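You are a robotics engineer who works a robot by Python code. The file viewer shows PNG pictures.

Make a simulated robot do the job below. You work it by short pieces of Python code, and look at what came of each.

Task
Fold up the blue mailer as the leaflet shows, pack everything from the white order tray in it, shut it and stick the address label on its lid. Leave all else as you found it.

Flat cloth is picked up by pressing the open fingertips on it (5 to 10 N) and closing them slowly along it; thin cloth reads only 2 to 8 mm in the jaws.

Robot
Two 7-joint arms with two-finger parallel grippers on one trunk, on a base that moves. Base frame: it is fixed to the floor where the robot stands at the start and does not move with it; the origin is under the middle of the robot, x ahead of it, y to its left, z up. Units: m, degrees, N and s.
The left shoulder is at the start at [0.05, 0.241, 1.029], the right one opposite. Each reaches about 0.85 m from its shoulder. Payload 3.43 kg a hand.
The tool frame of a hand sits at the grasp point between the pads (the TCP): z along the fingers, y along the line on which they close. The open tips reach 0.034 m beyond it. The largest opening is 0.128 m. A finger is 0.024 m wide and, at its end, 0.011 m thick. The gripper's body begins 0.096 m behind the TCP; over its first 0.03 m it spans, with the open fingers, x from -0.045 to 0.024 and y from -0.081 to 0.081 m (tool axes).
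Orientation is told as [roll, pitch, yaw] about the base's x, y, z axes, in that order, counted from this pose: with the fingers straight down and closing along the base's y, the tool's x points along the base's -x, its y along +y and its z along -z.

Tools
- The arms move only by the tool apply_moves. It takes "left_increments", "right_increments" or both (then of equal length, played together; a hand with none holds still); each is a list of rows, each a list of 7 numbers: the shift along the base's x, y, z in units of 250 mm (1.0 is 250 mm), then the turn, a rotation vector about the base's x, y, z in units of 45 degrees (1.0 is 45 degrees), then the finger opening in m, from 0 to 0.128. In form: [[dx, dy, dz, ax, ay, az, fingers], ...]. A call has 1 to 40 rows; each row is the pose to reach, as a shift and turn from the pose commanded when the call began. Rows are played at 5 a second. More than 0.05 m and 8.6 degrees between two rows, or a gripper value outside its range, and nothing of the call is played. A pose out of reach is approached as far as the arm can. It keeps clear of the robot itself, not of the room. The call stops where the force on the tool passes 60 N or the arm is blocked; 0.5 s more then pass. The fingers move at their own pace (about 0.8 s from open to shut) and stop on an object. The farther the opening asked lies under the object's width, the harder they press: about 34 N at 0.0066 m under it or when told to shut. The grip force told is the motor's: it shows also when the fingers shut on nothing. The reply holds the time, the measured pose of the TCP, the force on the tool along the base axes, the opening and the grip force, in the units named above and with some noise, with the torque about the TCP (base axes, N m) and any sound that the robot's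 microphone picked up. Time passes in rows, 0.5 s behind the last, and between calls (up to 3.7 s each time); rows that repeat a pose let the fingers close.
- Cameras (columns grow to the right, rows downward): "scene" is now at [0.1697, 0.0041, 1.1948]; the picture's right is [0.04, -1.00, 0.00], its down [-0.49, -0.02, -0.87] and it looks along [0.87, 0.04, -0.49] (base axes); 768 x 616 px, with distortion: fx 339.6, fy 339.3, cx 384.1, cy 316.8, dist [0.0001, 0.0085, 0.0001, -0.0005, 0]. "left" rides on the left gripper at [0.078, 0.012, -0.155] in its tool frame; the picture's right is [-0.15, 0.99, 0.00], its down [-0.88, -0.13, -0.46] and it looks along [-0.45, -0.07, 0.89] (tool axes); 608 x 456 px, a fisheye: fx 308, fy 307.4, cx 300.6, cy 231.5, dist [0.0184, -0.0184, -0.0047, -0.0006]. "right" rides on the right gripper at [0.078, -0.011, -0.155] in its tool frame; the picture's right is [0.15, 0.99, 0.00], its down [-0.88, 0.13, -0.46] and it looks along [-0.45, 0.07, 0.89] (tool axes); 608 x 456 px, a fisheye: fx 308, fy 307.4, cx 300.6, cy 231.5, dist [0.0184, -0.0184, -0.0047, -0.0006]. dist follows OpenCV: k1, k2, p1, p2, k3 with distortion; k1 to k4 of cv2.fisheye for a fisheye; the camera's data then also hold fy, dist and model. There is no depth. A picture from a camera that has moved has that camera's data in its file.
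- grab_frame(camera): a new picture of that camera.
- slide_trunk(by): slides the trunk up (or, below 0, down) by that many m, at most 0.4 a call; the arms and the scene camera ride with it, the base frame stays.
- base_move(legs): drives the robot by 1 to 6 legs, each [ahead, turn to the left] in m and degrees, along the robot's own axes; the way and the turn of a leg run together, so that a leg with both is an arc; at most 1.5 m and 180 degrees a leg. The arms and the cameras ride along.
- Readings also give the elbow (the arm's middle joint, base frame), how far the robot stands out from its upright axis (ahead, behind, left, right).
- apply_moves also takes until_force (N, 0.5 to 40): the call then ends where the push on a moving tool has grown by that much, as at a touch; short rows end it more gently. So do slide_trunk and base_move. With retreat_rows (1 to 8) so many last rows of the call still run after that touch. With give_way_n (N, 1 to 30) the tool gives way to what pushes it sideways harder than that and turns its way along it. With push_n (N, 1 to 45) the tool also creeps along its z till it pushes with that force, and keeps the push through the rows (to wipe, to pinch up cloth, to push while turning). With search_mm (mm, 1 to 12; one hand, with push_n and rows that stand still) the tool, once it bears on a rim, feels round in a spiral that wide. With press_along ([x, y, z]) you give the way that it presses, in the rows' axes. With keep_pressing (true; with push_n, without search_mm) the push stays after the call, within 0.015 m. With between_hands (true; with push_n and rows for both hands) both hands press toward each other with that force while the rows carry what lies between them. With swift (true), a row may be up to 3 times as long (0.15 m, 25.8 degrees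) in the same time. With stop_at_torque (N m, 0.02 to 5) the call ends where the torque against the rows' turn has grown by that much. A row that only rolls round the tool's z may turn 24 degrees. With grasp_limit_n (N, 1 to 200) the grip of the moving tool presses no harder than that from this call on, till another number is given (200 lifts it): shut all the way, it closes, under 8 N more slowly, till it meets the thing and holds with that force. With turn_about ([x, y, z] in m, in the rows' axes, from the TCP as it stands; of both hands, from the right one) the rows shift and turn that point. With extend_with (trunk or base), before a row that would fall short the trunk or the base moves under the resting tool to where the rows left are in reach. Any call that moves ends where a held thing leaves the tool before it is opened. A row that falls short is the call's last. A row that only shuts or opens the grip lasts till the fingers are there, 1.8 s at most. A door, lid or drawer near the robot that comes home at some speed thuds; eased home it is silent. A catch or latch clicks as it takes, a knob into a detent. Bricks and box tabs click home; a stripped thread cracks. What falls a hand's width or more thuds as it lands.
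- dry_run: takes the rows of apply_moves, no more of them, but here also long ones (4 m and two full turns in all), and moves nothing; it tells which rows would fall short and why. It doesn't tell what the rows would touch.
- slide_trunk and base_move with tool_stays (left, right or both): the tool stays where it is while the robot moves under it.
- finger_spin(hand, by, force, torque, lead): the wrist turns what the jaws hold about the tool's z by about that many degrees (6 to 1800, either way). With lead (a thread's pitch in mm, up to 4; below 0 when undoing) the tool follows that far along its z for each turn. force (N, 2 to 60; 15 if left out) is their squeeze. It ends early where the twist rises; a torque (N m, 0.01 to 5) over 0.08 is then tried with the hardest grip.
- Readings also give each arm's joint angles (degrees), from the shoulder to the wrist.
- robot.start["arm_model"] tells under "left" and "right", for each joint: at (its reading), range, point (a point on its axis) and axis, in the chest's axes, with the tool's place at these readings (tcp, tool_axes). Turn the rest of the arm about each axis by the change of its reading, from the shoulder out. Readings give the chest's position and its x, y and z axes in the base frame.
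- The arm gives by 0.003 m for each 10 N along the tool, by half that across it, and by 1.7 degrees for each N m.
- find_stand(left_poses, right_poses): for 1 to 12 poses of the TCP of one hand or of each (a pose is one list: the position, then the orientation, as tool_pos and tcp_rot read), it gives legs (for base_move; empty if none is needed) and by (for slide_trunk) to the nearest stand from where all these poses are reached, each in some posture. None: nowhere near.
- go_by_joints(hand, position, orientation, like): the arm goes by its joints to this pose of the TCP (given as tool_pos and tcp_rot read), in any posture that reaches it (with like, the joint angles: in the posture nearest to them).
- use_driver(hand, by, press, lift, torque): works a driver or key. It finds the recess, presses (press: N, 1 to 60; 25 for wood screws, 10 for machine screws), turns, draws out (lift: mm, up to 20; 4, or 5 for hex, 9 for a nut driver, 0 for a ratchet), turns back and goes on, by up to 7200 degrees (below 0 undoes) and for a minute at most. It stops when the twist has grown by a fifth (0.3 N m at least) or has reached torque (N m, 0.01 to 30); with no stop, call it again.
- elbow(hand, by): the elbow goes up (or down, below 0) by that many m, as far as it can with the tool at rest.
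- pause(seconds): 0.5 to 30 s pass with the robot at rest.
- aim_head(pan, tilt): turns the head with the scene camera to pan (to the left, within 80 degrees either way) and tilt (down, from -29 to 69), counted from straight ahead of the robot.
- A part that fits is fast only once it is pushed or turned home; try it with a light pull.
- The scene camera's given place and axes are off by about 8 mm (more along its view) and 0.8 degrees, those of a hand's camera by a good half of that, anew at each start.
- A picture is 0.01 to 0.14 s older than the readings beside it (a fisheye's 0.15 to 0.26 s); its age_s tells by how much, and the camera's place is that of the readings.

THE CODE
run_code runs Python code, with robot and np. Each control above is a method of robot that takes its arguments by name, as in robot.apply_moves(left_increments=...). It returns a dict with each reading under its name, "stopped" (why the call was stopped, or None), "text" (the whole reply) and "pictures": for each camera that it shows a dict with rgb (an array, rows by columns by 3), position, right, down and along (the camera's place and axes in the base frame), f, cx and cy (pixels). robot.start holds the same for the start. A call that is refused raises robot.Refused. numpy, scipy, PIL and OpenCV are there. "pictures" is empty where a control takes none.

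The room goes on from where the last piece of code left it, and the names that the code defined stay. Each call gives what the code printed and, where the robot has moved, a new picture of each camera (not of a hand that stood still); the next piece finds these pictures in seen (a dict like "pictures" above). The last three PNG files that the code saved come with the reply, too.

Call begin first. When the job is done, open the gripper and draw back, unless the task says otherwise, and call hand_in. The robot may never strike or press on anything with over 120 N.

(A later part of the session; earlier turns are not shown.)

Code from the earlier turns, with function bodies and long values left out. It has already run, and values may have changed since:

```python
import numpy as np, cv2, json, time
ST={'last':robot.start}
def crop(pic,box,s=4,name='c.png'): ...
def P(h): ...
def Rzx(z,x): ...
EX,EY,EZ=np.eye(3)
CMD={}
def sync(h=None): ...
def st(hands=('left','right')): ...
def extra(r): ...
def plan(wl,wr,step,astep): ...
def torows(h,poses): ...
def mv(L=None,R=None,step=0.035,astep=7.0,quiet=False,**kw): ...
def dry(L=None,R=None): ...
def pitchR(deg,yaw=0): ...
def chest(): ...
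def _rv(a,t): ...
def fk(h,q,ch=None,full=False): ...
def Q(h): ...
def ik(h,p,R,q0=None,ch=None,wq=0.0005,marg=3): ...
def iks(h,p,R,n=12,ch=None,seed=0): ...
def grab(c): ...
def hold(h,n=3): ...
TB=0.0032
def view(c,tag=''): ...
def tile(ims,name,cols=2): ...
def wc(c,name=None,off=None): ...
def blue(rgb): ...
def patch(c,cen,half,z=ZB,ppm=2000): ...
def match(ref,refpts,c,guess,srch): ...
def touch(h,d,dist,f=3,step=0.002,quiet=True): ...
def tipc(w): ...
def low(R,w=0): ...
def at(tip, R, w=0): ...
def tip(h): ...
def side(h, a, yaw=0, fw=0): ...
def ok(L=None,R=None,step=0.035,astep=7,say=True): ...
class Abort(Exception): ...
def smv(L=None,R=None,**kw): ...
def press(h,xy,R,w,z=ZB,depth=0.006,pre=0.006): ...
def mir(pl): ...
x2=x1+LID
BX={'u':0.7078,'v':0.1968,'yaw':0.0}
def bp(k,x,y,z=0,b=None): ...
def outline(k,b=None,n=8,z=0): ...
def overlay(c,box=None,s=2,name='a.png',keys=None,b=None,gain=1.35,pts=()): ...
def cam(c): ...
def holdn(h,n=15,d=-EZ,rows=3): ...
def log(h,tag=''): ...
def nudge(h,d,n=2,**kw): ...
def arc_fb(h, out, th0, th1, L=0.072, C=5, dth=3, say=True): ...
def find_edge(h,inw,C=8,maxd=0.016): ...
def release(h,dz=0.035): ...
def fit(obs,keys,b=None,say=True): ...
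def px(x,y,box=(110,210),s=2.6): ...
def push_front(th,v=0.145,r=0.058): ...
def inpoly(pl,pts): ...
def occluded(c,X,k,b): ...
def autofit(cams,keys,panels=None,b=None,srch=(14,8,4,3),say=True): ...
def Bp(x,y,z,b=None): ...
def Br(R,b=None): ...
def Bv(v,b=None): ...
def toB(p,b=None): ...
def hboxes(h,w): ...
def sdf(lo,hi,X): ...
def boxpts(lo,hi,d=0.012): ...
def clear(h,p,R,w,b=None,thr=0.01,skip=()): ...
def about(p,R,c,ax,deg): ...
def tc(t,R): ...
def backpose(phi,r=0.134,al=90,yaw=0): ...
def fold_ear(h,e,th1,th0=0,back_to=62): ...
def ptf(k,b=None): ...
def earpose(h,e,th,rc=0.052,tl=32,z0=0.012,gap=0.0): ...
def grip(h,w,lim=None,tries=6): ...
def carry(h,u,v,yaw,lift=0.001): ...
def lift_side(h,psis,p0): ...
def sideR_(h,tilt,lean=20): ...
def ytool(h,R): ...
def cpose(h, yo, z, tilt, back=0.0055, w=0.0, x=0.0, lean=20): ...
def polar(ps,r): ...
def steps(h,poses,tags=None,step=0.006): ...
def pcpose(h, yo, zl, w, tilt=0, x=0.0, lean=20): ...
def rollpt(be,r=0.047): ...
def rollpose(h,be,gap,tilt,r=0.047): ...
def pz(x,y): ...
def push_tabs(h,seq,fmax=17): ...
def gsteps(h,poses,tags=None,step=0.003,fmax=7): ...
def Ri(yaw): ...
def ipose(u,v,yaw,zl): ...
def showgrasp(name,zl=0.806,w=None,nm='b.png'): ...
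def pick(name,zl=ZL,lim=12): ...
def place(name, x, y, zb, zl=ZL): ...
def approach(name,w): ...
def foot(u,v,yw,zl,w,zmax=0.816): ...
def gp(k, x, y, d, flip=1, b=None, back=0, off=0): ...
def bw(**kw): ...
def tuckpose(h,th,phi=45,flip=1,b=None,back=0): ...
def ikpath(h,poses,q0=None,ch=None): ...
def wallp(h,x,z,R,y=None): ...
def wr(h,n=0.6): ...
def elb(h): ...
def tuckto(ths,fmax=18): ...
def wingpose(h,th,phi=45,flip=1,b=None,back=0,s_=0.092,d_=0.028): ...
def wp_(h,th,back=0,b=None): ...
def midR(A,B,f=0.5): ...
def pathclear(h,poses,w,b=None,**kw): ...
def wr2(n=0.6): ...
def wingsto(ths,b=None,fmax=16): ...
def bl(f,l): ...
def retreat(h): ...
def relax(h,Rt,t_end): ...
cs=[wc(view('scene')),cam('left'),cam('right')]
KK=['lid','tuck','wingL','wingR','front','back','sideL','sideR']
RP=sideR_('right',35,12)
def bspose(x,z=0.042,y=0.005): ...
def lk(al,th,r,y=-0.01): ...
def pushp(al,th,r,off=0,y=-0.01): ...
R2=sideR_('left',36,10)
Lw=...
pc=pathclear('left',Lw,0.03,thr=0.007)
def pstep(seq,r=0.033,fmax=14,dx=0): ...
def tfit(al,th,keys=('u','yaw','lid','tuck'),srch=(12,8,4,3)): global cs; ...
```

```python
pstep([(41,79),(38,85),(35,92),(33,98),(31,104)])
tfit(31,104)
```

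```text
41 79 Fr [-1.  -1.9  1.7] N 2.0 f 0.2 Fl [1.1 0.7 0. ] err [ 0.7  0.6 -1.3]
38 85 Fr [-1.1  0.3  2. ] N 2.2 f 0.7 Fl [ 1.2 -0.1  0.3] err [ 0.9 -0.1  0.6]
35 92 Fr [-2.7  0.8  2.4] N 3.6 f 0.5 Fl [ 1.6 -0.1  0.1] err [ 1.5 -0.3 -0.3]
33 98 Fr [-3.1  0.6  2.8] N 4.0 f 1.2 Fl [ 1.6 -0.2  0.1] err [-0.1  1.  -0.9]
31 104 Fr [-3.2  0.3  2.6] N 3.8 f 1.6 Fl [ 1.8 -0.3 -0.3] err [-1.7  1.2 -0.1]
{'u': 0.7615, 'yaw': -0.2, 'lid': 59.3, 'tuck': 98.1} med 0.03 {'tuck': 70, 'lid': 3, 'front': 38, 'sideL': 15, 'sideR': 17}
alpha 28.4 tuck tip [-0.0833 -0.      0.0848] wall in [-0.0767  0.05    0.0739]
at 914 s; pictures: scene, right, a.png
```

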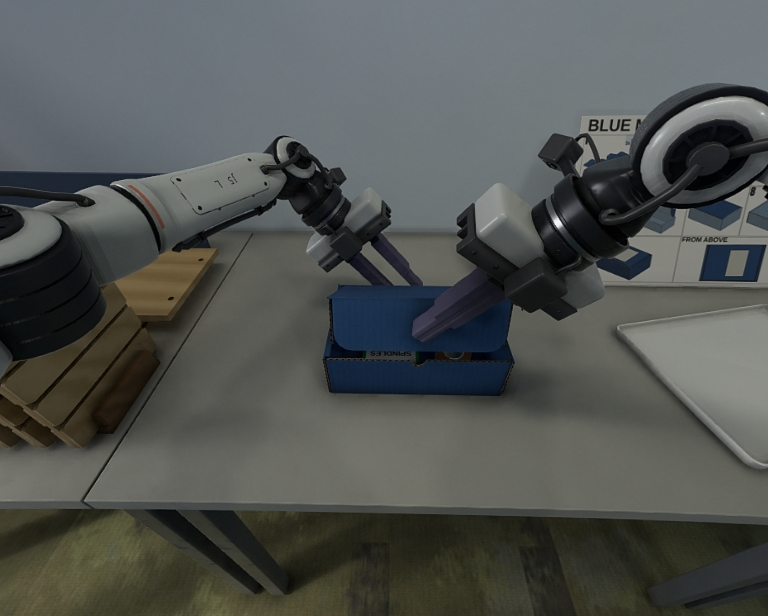

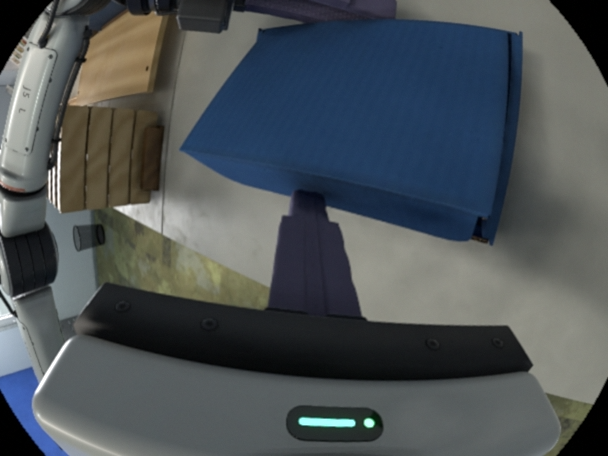

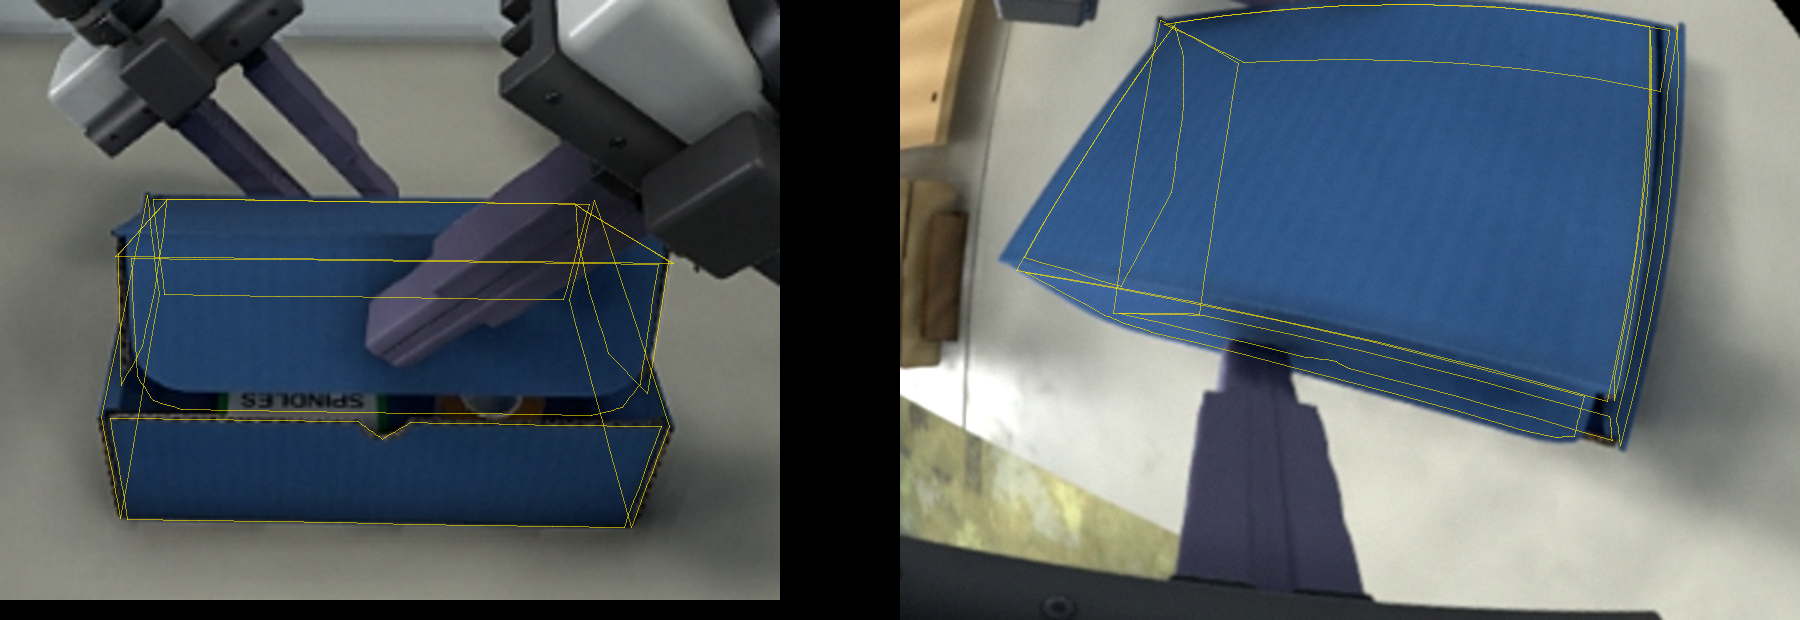

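```python
S_=lambda x,y:np.array([x/3+290-0.5,y/3+220-0.5]); R_=lambda x,y:np.array([(x-900)/2+130-0.5,y/2+20-0.5])
BX.update(lid=54,tuck=104)
obs=[(cs[0],'lid',S_(112,232),(x2,0.1106,-TB/2)),(cs[0],'tuck',S_(250,391)),(cs[0],'tuck',S_(520,394)),(cs[2],'lid',R_(999,260),(x2,0.1106,-TB/2)),(cs[2],'lid',R_(1616,398),(x2,-0.1106,-TB/2)),(cs[2],'tuck',R_(1450,413)),(cs[2],'tuck',R_(1150,333))]
fit(obs,['lid','tuck'])
def rep(): print('alpha',round(180-BX['back']-BX['lid'],1),'tuck tip',np.round(toB(bp('tuck',x2+0.067,0,-TB/2)),4),'wall in',np.round(toB(bp('front',-0.1508,0.05,TB/2)),4))
rep()
C=tipc(0)@RP.T; cn=C[np.argmin(C@(Bv([-0.7,0,0.7])))]
Rk,t=ptf('tuck'); print('finger corner on flap',np.round((P('right')+cn-t)@Rk-[x2,0,0],4),np.round(toB(P('right')+cn),4))
tile([overlay(cs[0],(290,220,550,420),3,None,keys=KK),overlay(cs[2],(130,20,580,330),2,None,keys=KK,gain=1.6)],'a.png')
crop(cs[2],(420,190,520,270),8,'b.png');
```

```text
{'lid': 56.7, 'tuck': 98.2} res [-0.2  1.2  2.3  2.7  1.3 -0.4  1.4 -4.8  1.1  0.2]
alpha 31.0 tuck tip [-0.0825 -0.      0.0918] wall in [-0.0767  0.05    0.0739]
finger corner on flap [ 0.0337 -0.0087  0.0003] [-0.0679 -0.0087  0.1218]
at 914 s; pictures: a.png, b.png
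```

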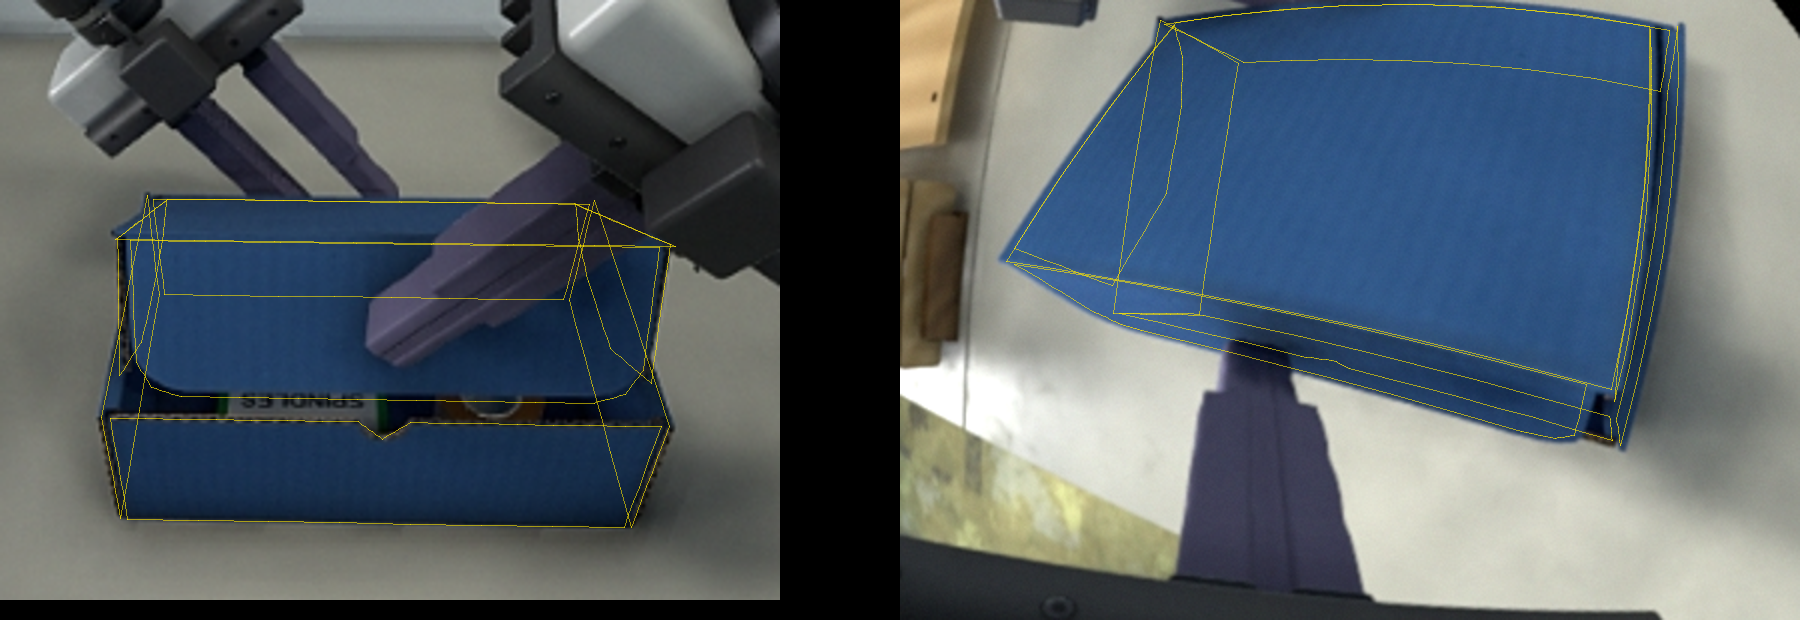

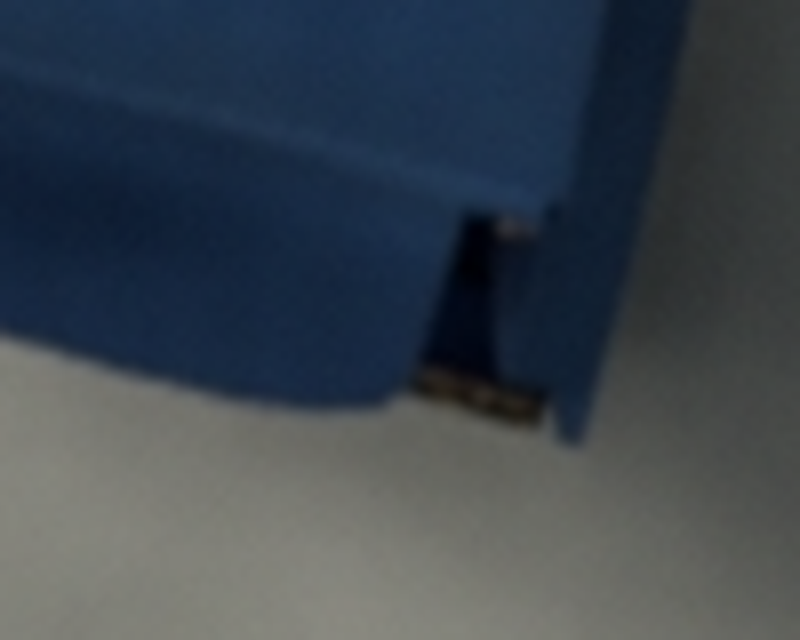

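```python
pstep([(31,104)],dx=0.0045); pstep([(29,104),(27,104)],dx=0.0045)
cs=[wc(view('scene')),cam('left'),cam('right')]
print('finger corner',np.round(toB(P('right')+cn),4))
tile([crop(cs[0],(310,270,530,400),4,'c.png'),crop(cs[2],(170,130,520,280),2.5,'c.png')],'a.png',cols=1)
crop(cs[2],(420,190,520,270),8,'b.png');
```

```text
31 104 Fr [-3.9 -1.2  2. ] N 4.3 f 0.7 Fl [2.5 0.9 0.2] err [-0.   0.7 -1.3]
29 104 Fr [-3.  -1.8  2.6] N 3.5 f 1.7 Fl [2.5 0.8 0.5] err [-0.9 -0.4  1.7]
27 104 Fr [-3.  -0.9  2.1] N 3.4 f 1.4 Fl [2.6 0.7 0.7] err [-0.2  0.4 -0.7]
finger corner [-0.0649 -0.0096  0.1111]
at 918 s; pictures: scene, right, c.png, a.png, b.png
```

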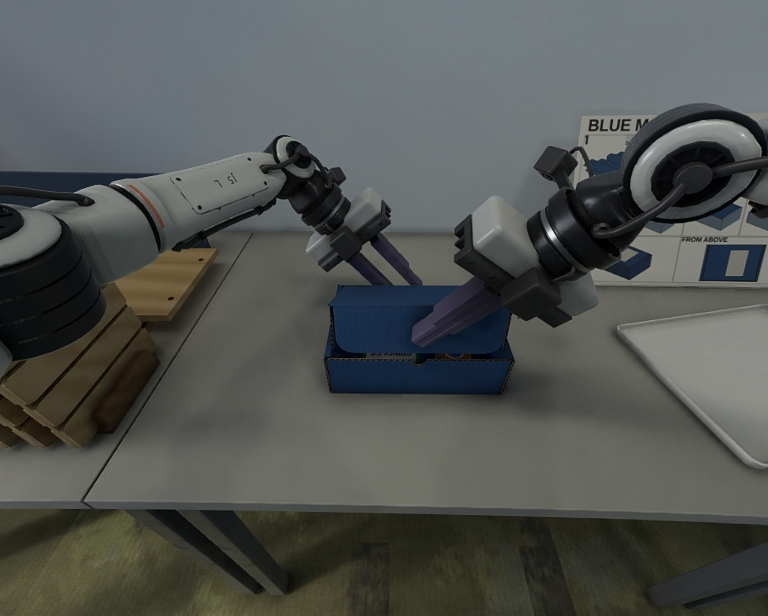

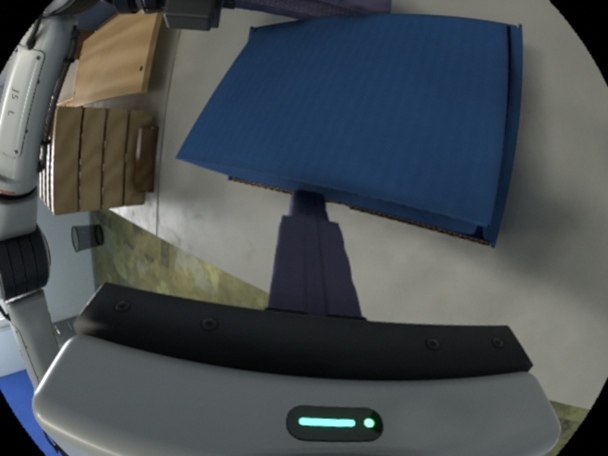

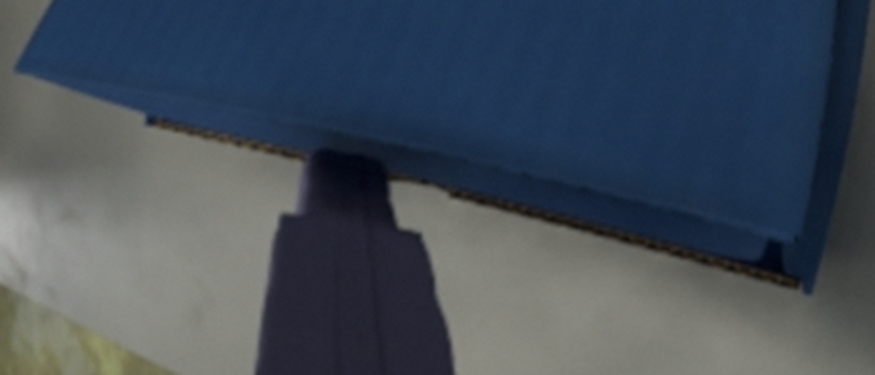

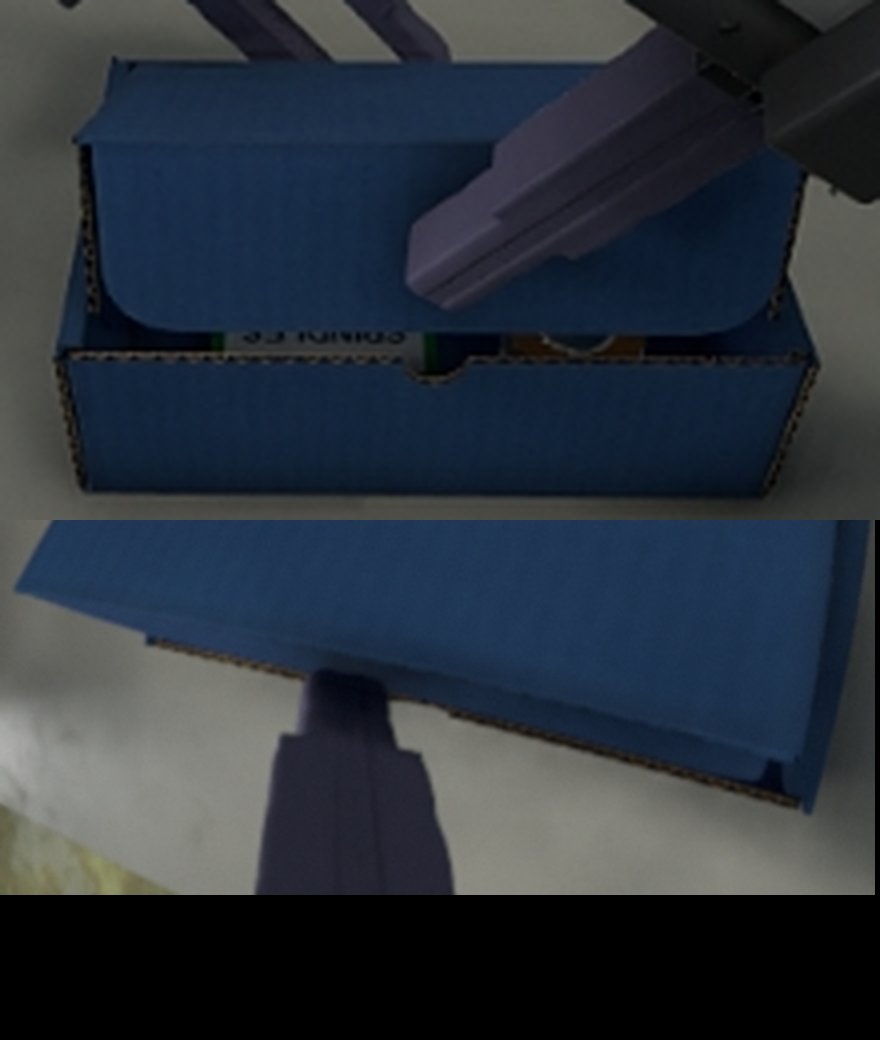

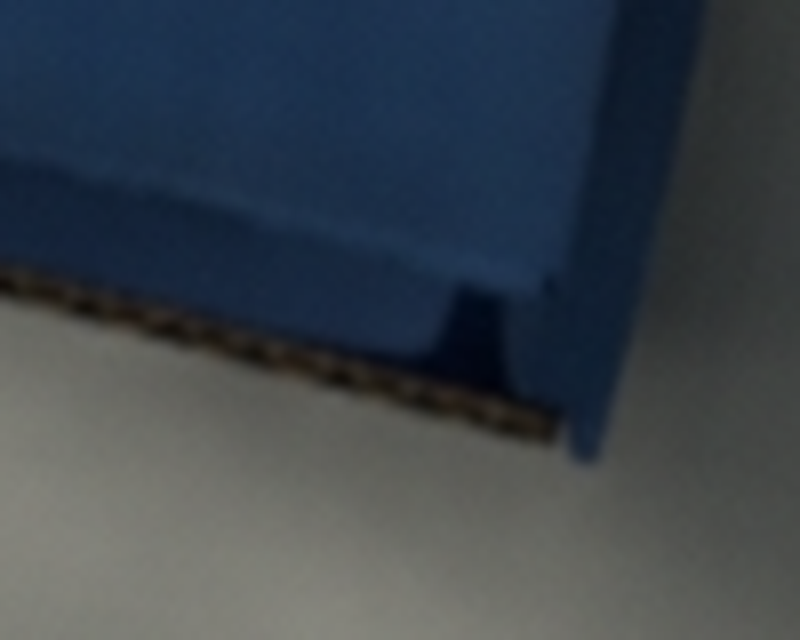

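```python
pstep([(25,104),(23,104),(21,104),(19,103),(17,102)],dx=0.0048,fmax=9)
cs=[wc(view('scene')),cam('left'),cam('right')]
print('finger corner',np.round(toB(P('right')+cn),4))
tile([crop(cs[0],(310,270,530,400),4,'c.png'),crop(cs[2],(170,130,520,280),2.5,'c.png')],'a.png',cols=1)
```

```text
25 104 Fr [-2.6  0.2  1.3] N 2.8 f 0.8 Fl [2.6 0.6 0.9] err [-1.   0.  -0.7]
23 104 Fr [-2.4  0.3  1.2] N 2.5 f 0.8 Fl [2.6 1.2 0.8] err [-1.4  0.6 -0.5]
21 104 Fr [-2.5  0.3  1.6] N 2.7 f 1.3 Fl [2.  1.2 0.8] err [ 0.9 -0.6 -0.5]
19 103 Fr [-1.8  0.   0.9] N 1.9 f 0.7 Fl [2.6 0.6 1.3] err [ 0.9  0.3 -1. ]
17 102 Fr [-1.4  0.4  0.5] N 1.4 f 0.4 Fl [2.3 0.7 1. ] err [-0.5  0.7  0.6]
finger corner [-0.0704 -0.0093  0.0868]
at 926 s; pictures: scene, right, c.png, a.png
```

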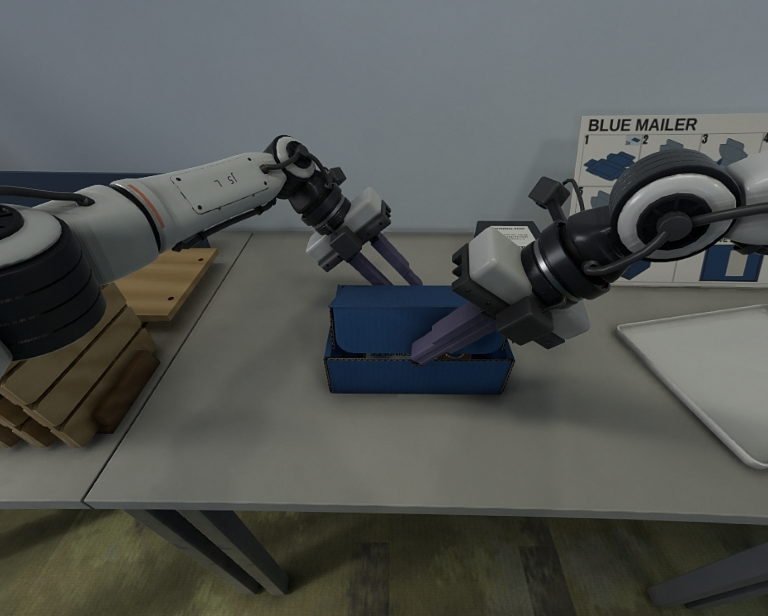

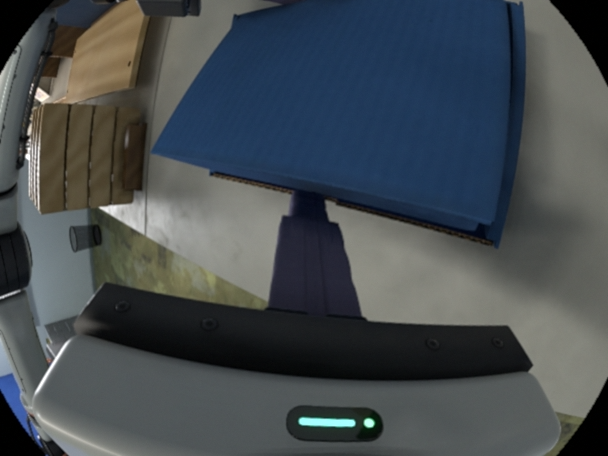

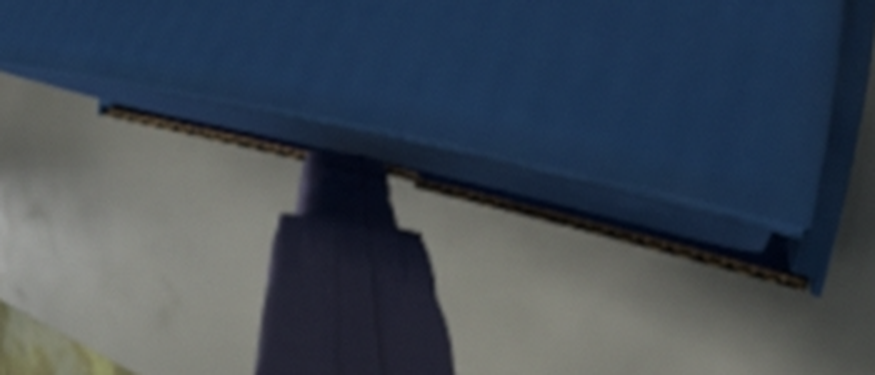

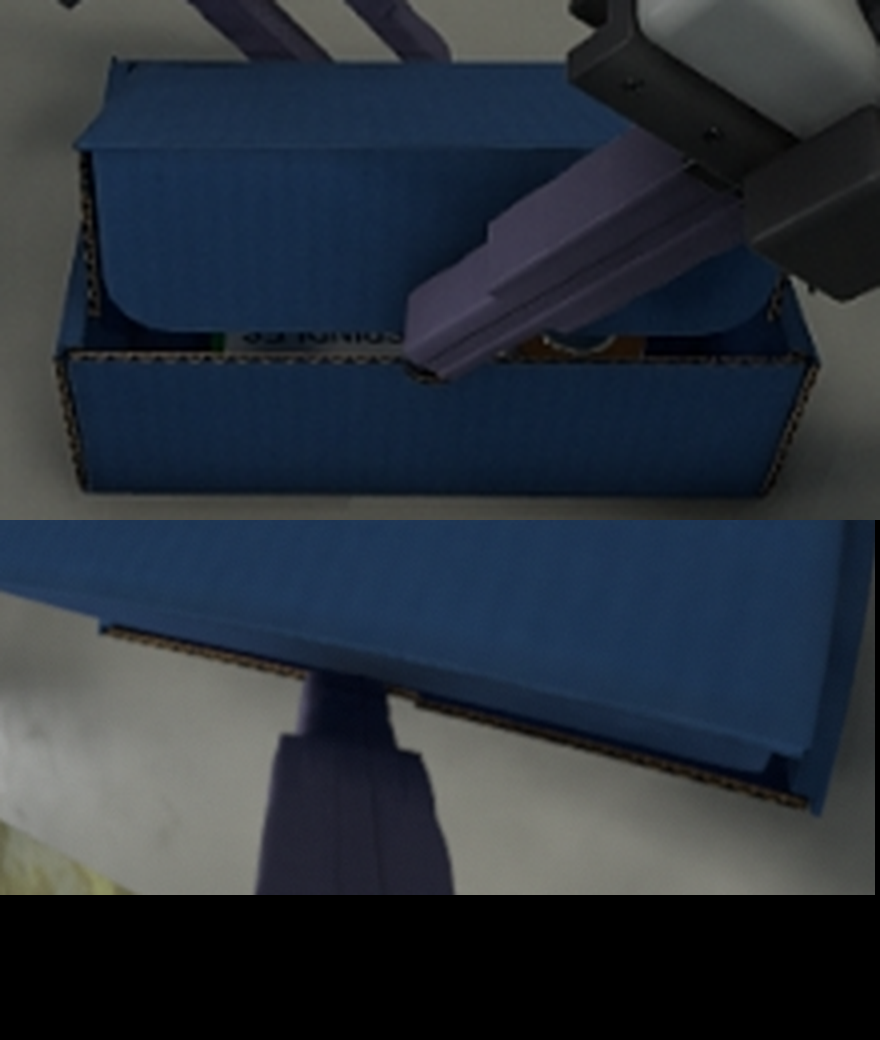

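```python
p,R=CMD['right']
smv(R=[(p+Bv([-0.012,0,0.002]),),(p+Bv([-0.05,0,0.002]),),(None,)],step=0.004,quiet=True); print(wr2())
cs=[wc(view('scene')),cam('left'),cam('right')]
BX.update(lid=180-BX['back']-42,tuck=68)
autofit([cs[0],cs[2]],['u','yaw','lid','tuck'],panels=['tuck','lid','front','sideL','sideR'],srch=(20,12,8,4,3)); rep()
tile([overlay(cs[0],(290,220,550,420),3,None,keys=KK),overlay(cs[2],(130,0,580,310),2,None,keys=KK,gain=1.6)],'a.png')
```

```text
{'left': array([-0.0525, -0.0418,  0.26  ]), 'right': array([ 0.0878, -0.1245,  0.23  ])}
{'u': 0.7617, 'yaw': 0.3, 'lid': 49.7, 'tuck': 84.5} med 0.03 {'tuck': 64, 'front': 24, 'sideL': 14, 'sideR': 23, 'lid': 1}
alpha 38.0 tuck tip [-0.0918  0.      0.121 ] wall in [-0.0767  0.05    0.0739]
at 930 s; pictures: scene, right, a.png
```

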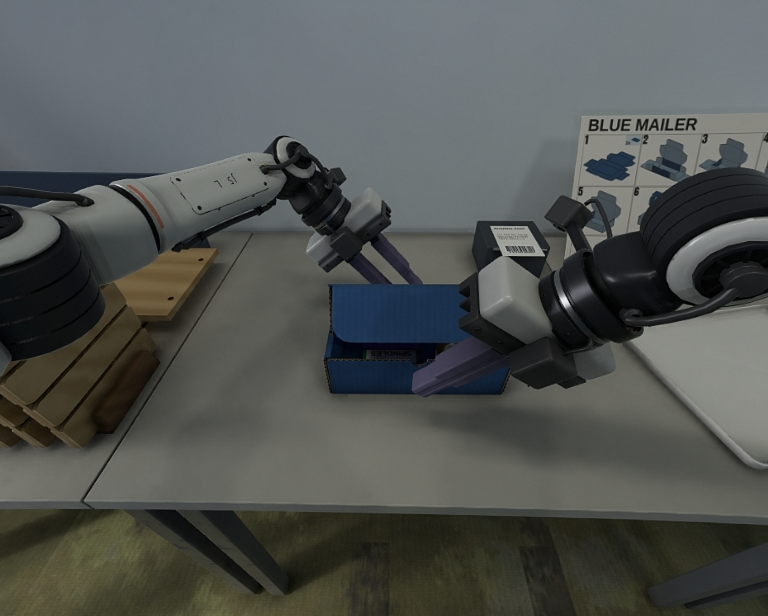

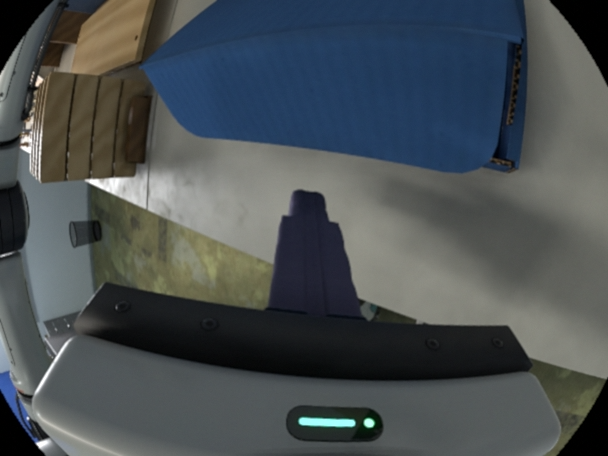

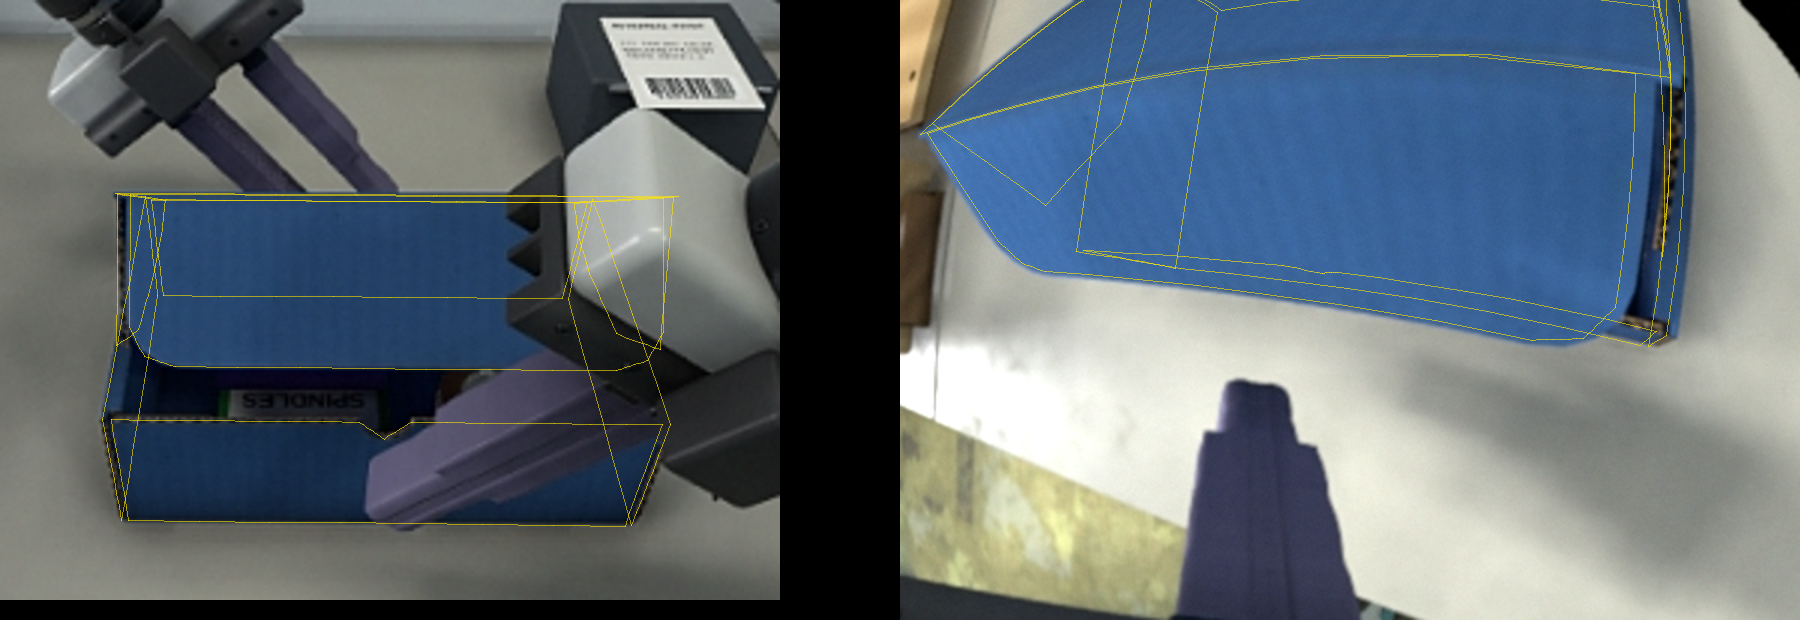

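```python
RF=Br(side('right',0,0,24)); WF=0.041
def fork(al,th,off=0,y=-0.02,w=None,R=None):
    w=w or WF; R=RF if R is None else R
    b=bw(lid=180-BX['back']-al,tuck=th)
    nl=-ptf('lid',b)[0][:,2]; nt=-ptf('tuck',b)[0][:,2]
    ql=bp('lid',x2,y,-TB/2,b); qt=bp('tuck',x2,y,-TB/2,b)
    s=np.sign(R[:,1]@Bv(EX)); el=R@np.array([0,s*w/2,0.034]); et=R@np.array([0,-s*w/2,0.034]); ey=Bv(EY)
    p=np.linalg.solve(np.array([nl,nt,ey]),[nl@(ql-el),nt@(qt-et),ey@(ql-R[:,2]*0.034)])
    a=(ql-(p+el))@ptf('lid',b)[0][:,0]; r=(p+et-qt)@ptf('tuck',b)[0][:,0]
    return (p-R[:,2]*off,R),a,r,b
for al,th in((38,84),(35,92),(32,100),(29.5,106),(22,106),(16,104),(12,102)):
    (p,R),a,r,b=fork(al,th); q,e,an=ik('right',p,R)
    print(al,th,'a %.3f r %.3f'%(a,r),np.round(toB(p+R[:,2]*0.034),4),clear('right',p,R,WF,b=b,thr=0.008,skip=('lid','tuck')),round(e,3),np.round(q))
p,R=CMD['right']; t=tip('right'); ph=fork(38,84,0.035)[0]
Rm=midR(R,RF,0.5)
Rw_=[(p+[-0.01,0,0.07],R),(tc(Bp(-0.10,-0.02,0.2),Rm),Rm,WF),ph,(None,)]
pc=pathclear('right',Rw_,WF,thr=0.008); print(pc,ok(R=Rw_))
```

```text
38 84 a 0.014 r 0.035 [-0.051  -0.02    0.1529] [] 0.0 [ 135.   18. -116.  105.  -74.   68.  -10.]
35 92 a 0.020 r 0.033 [-0.05   -0.02    0.1433] [] 0.0 [ 135.   18. -117.  106.  -75.   67.   -9.]
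32 100 a 0.027 r 0.032 [-0.0486 -0.02    0.1343] [] 0.0 [ 134.   18. -118.  106.  -76.   65.   -8.]
29.5 106 a 0.031 r 0.032 [-0.0474 -0.02    0.1273] [] 0.0 [ 134.   17. -119.  106.  -77.   64.   -8.]
22 106 a 0.034 r 0.028 [-0.0516 -0.02    0.112 ] [] 0.0 [ 133.   17. -120.  108.  -78.   62.   -6.]
16 104 a 0.036 r 0.025 [-0.0547 -0.02    0.1001] [] 0.0 [ 133.   16. -121.  110.  -80.   61.   -4.]
12 102 a 0.036 r 0.022 [-0.0564 -0.02    0.0921] ['tipb-front 6'] 0.0 [ 133.   16. -122.  110.  -80.   60.   -2.]
[] (True, 'every row is in reach')
at 930 s; pictures: scene
```

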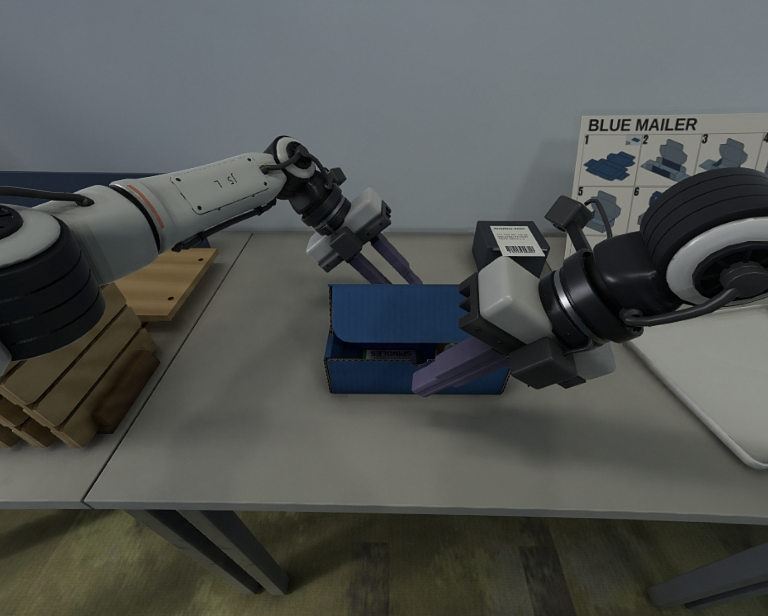

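```python
smv(R=Rw_,step=0.025,astep=6,quiet=True); grip('right',WF,200); st(['right'])
def fstep(seq,dx=0,fmax=12):
    for al,th in seq:
        (p,R),a,r,b=fork(al,th)
        smv(R=[(p+Bv([dx,0,0]),R)],step=0.003,quiet=True); f=wr2()
        print(al,th,'Fr',np.round(f['right'],1),'Fl',np.round(f['left'],1),'err',np.round((P('right')-CMD['right'][0])*1000,1),'w',ST['last']['right_width'])
        if np.linalg.norm(f['right'])>fmax: print('high'); break
smv(R=[fork(38,84,0.008)[0]],step=0.006,quiet=True)
fstep([(38,84),(35,91),(32,98),(29,103),(27.5,105)])
cs=[wc(view('scene')),cam('left'),cam('right')]
b=fork(27.5,105)[3]
tile([overlay(cs[0],(290,220,550,420),3,None,keys=KK,b=b),overlay(cs[2],(130,40,480,350),2.5,None,keys=KK,gain=1.6,b=b)],'a.png')
```

```text
right width 0.0405 grip 0.1
t 935.0 stopped: None
  r P [0.6843 0.0903 1.0152] err [ 1.5  0.2 -0.8] [ 0.1  0.1 -0.1] F [-0.3 -0.3 -0.7] w 0.0405 gf 0.1 q [ 134   21 -108  105  -74   76  -10]
38 84 Fr [-0.9 -0.4  0.8] Fl [ 0.   0.  -0.2] err [ 1.5  0.2 -0.2] w 0.0407
35 91 Fr [-1.5  0.4  1.7] Fl [0.3 0.2 0.1] err [ 0.6 -0.4 -0.4] w 0.0409
32 98 Fr [-2.2 -2.2  2.3] Fl [1.4 0.6 0.4] err [ 0.3  0.7 -0.1] w 0.041
29 103 Fr [-3.  -0.   3.1] Fl [1.9 0.2 0.2] err [-0.4  0.3  1. ] w 0.0409
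27.5 105 Fr [-3.2 -0.8  3. ] Fl [1.3 0.6 0.1] err [-0.7  1.   0.4] w 0.0409
at 945 s; pictures: scene, right, a.png
```

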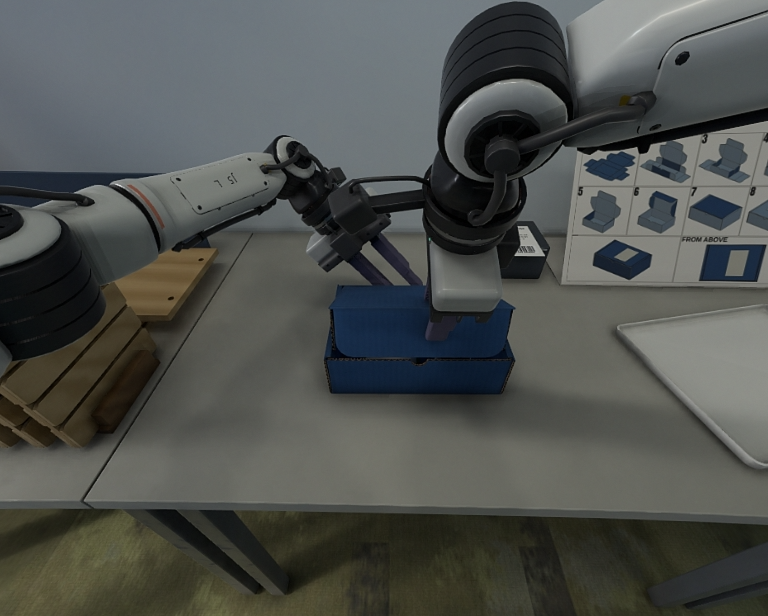

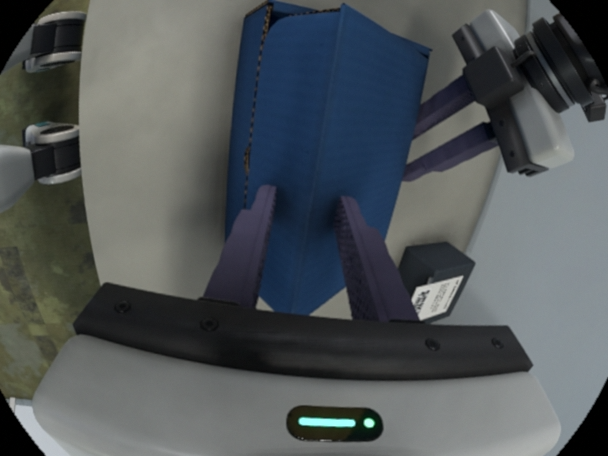

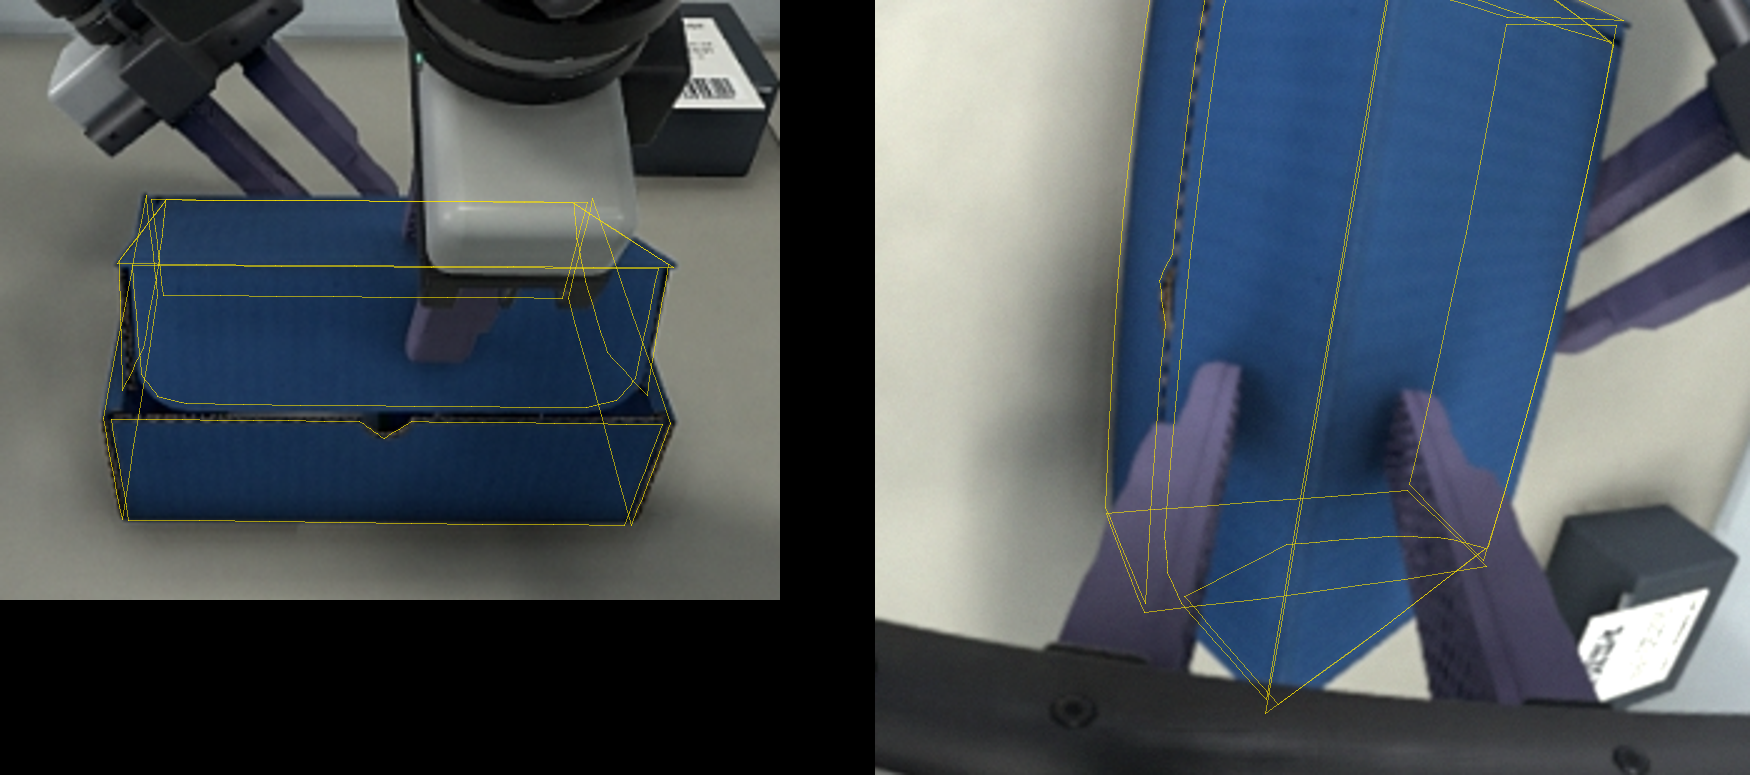

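```python
fstep([(27,105),(25.5,105)],dx=0.0035)
cs=[wc(view('scene')),cam('left'),cam('right')]
def brt(im,g=1.8): return np.clip(np.array(im)*g,0,255).astype(np.uint8)
tile([brt(crop(cs[0],(315,330,525,400),5,'c.png')),brt(crop(cs[2],(215,0,335,220),4,'c.png').rotate(90,expand=True),1.4)],'a.png',cols=1)
```

```text
27 105 Fr [-3.4 -1.8  3.2] Fl [1.8 0.4 0.7] err [-0.5 -0.4 -0.1] w 0.0412
t 946.6 stopped: stopped in row 2 (right hand): the held thing left the tool; the commanded pose is now the measured one
  l P [0.855  0.1323 0.8725] err [ 0.6 -0.3  0.5] [ 0.  -0.1  0.1] F [1.6 1.9 1. ] w 0.0298 gf 0.0 q [  92    7 -100   35  -43   70   18]
  r P [0.6996 0.0912 0.9543] err [0. 0. 0.] [0. 0. 0.] F [-1.9 -0.3  1.3] w 0.0413 gf 2.1 q [ 127   20 -112  106  -82   71   -7]
Traceback (most recent call last):
  File "code131", line 1, in <module>
    fstep([(27,105),(25.5,105)],dx=0.0035)
    ~~~~~^^^^^^^^^^^^^^^^^^^^^^^^^^^^^^^^^
  File "code130", line 5, in fstep
    smv(R=[(p+Bv([dx,0,0]),R)],step=0.003,quiet=True); f=wr2()
    ~~~^^^^^^^^^^^^^^^^^^^^^^^^^^^^^^^^^^^^^^^^^^^^^^
  File "code21", line 26, in smv
    st(); raise Abort(r['stopped'])
          ^^^^^^^^^^^^^^^^^^^^^^^^^
Abort: stopped in row 2 (right hand): the held thing left the tool; the commanded pose is now the measured one
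at 947 s; pictures: scene
```

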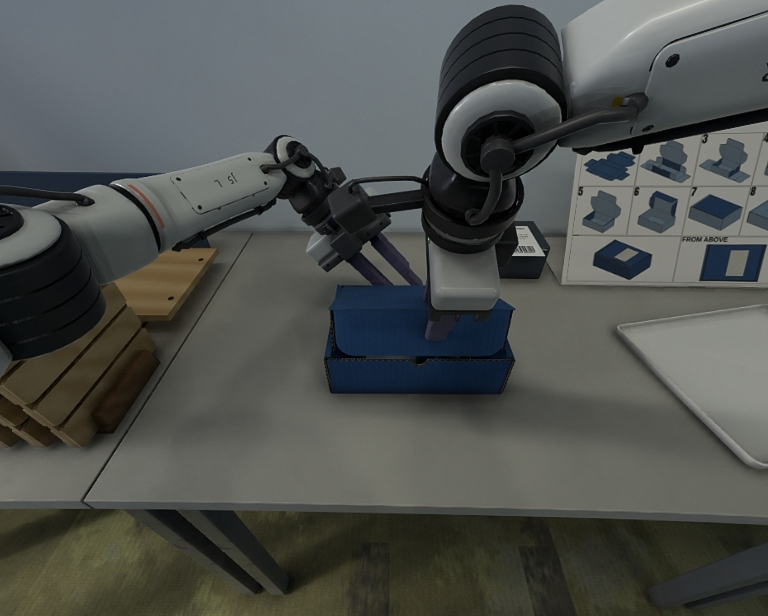

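```python
cs=[wc(view('scene')),cam('left'),cam('right')]
def brt(im,g=1.8): return np.clip(np.array(im)*g,0,255).astype(np.uint8)
def tipview():
    tile([brt(crop(cs[0],(315,330,525,400),5,'c.png')),brt(crop(cs[2],(215,0,335,220),4,'c.png').rotate(90,expand=True),1.4)],'a.png',cols=1)
tipview(); print(wr2(), np.round((P('right')-fork(25.5,105)[0][0])*1000,1))
```

```text
{'left': array([2.0705, 0.2152, 1.21  ]), 'right': array([-2.3006,  0.0017,  1.05  ])} [2.  1.  4.2]
at 948 s; pictures: scene, c.png, a.png
```

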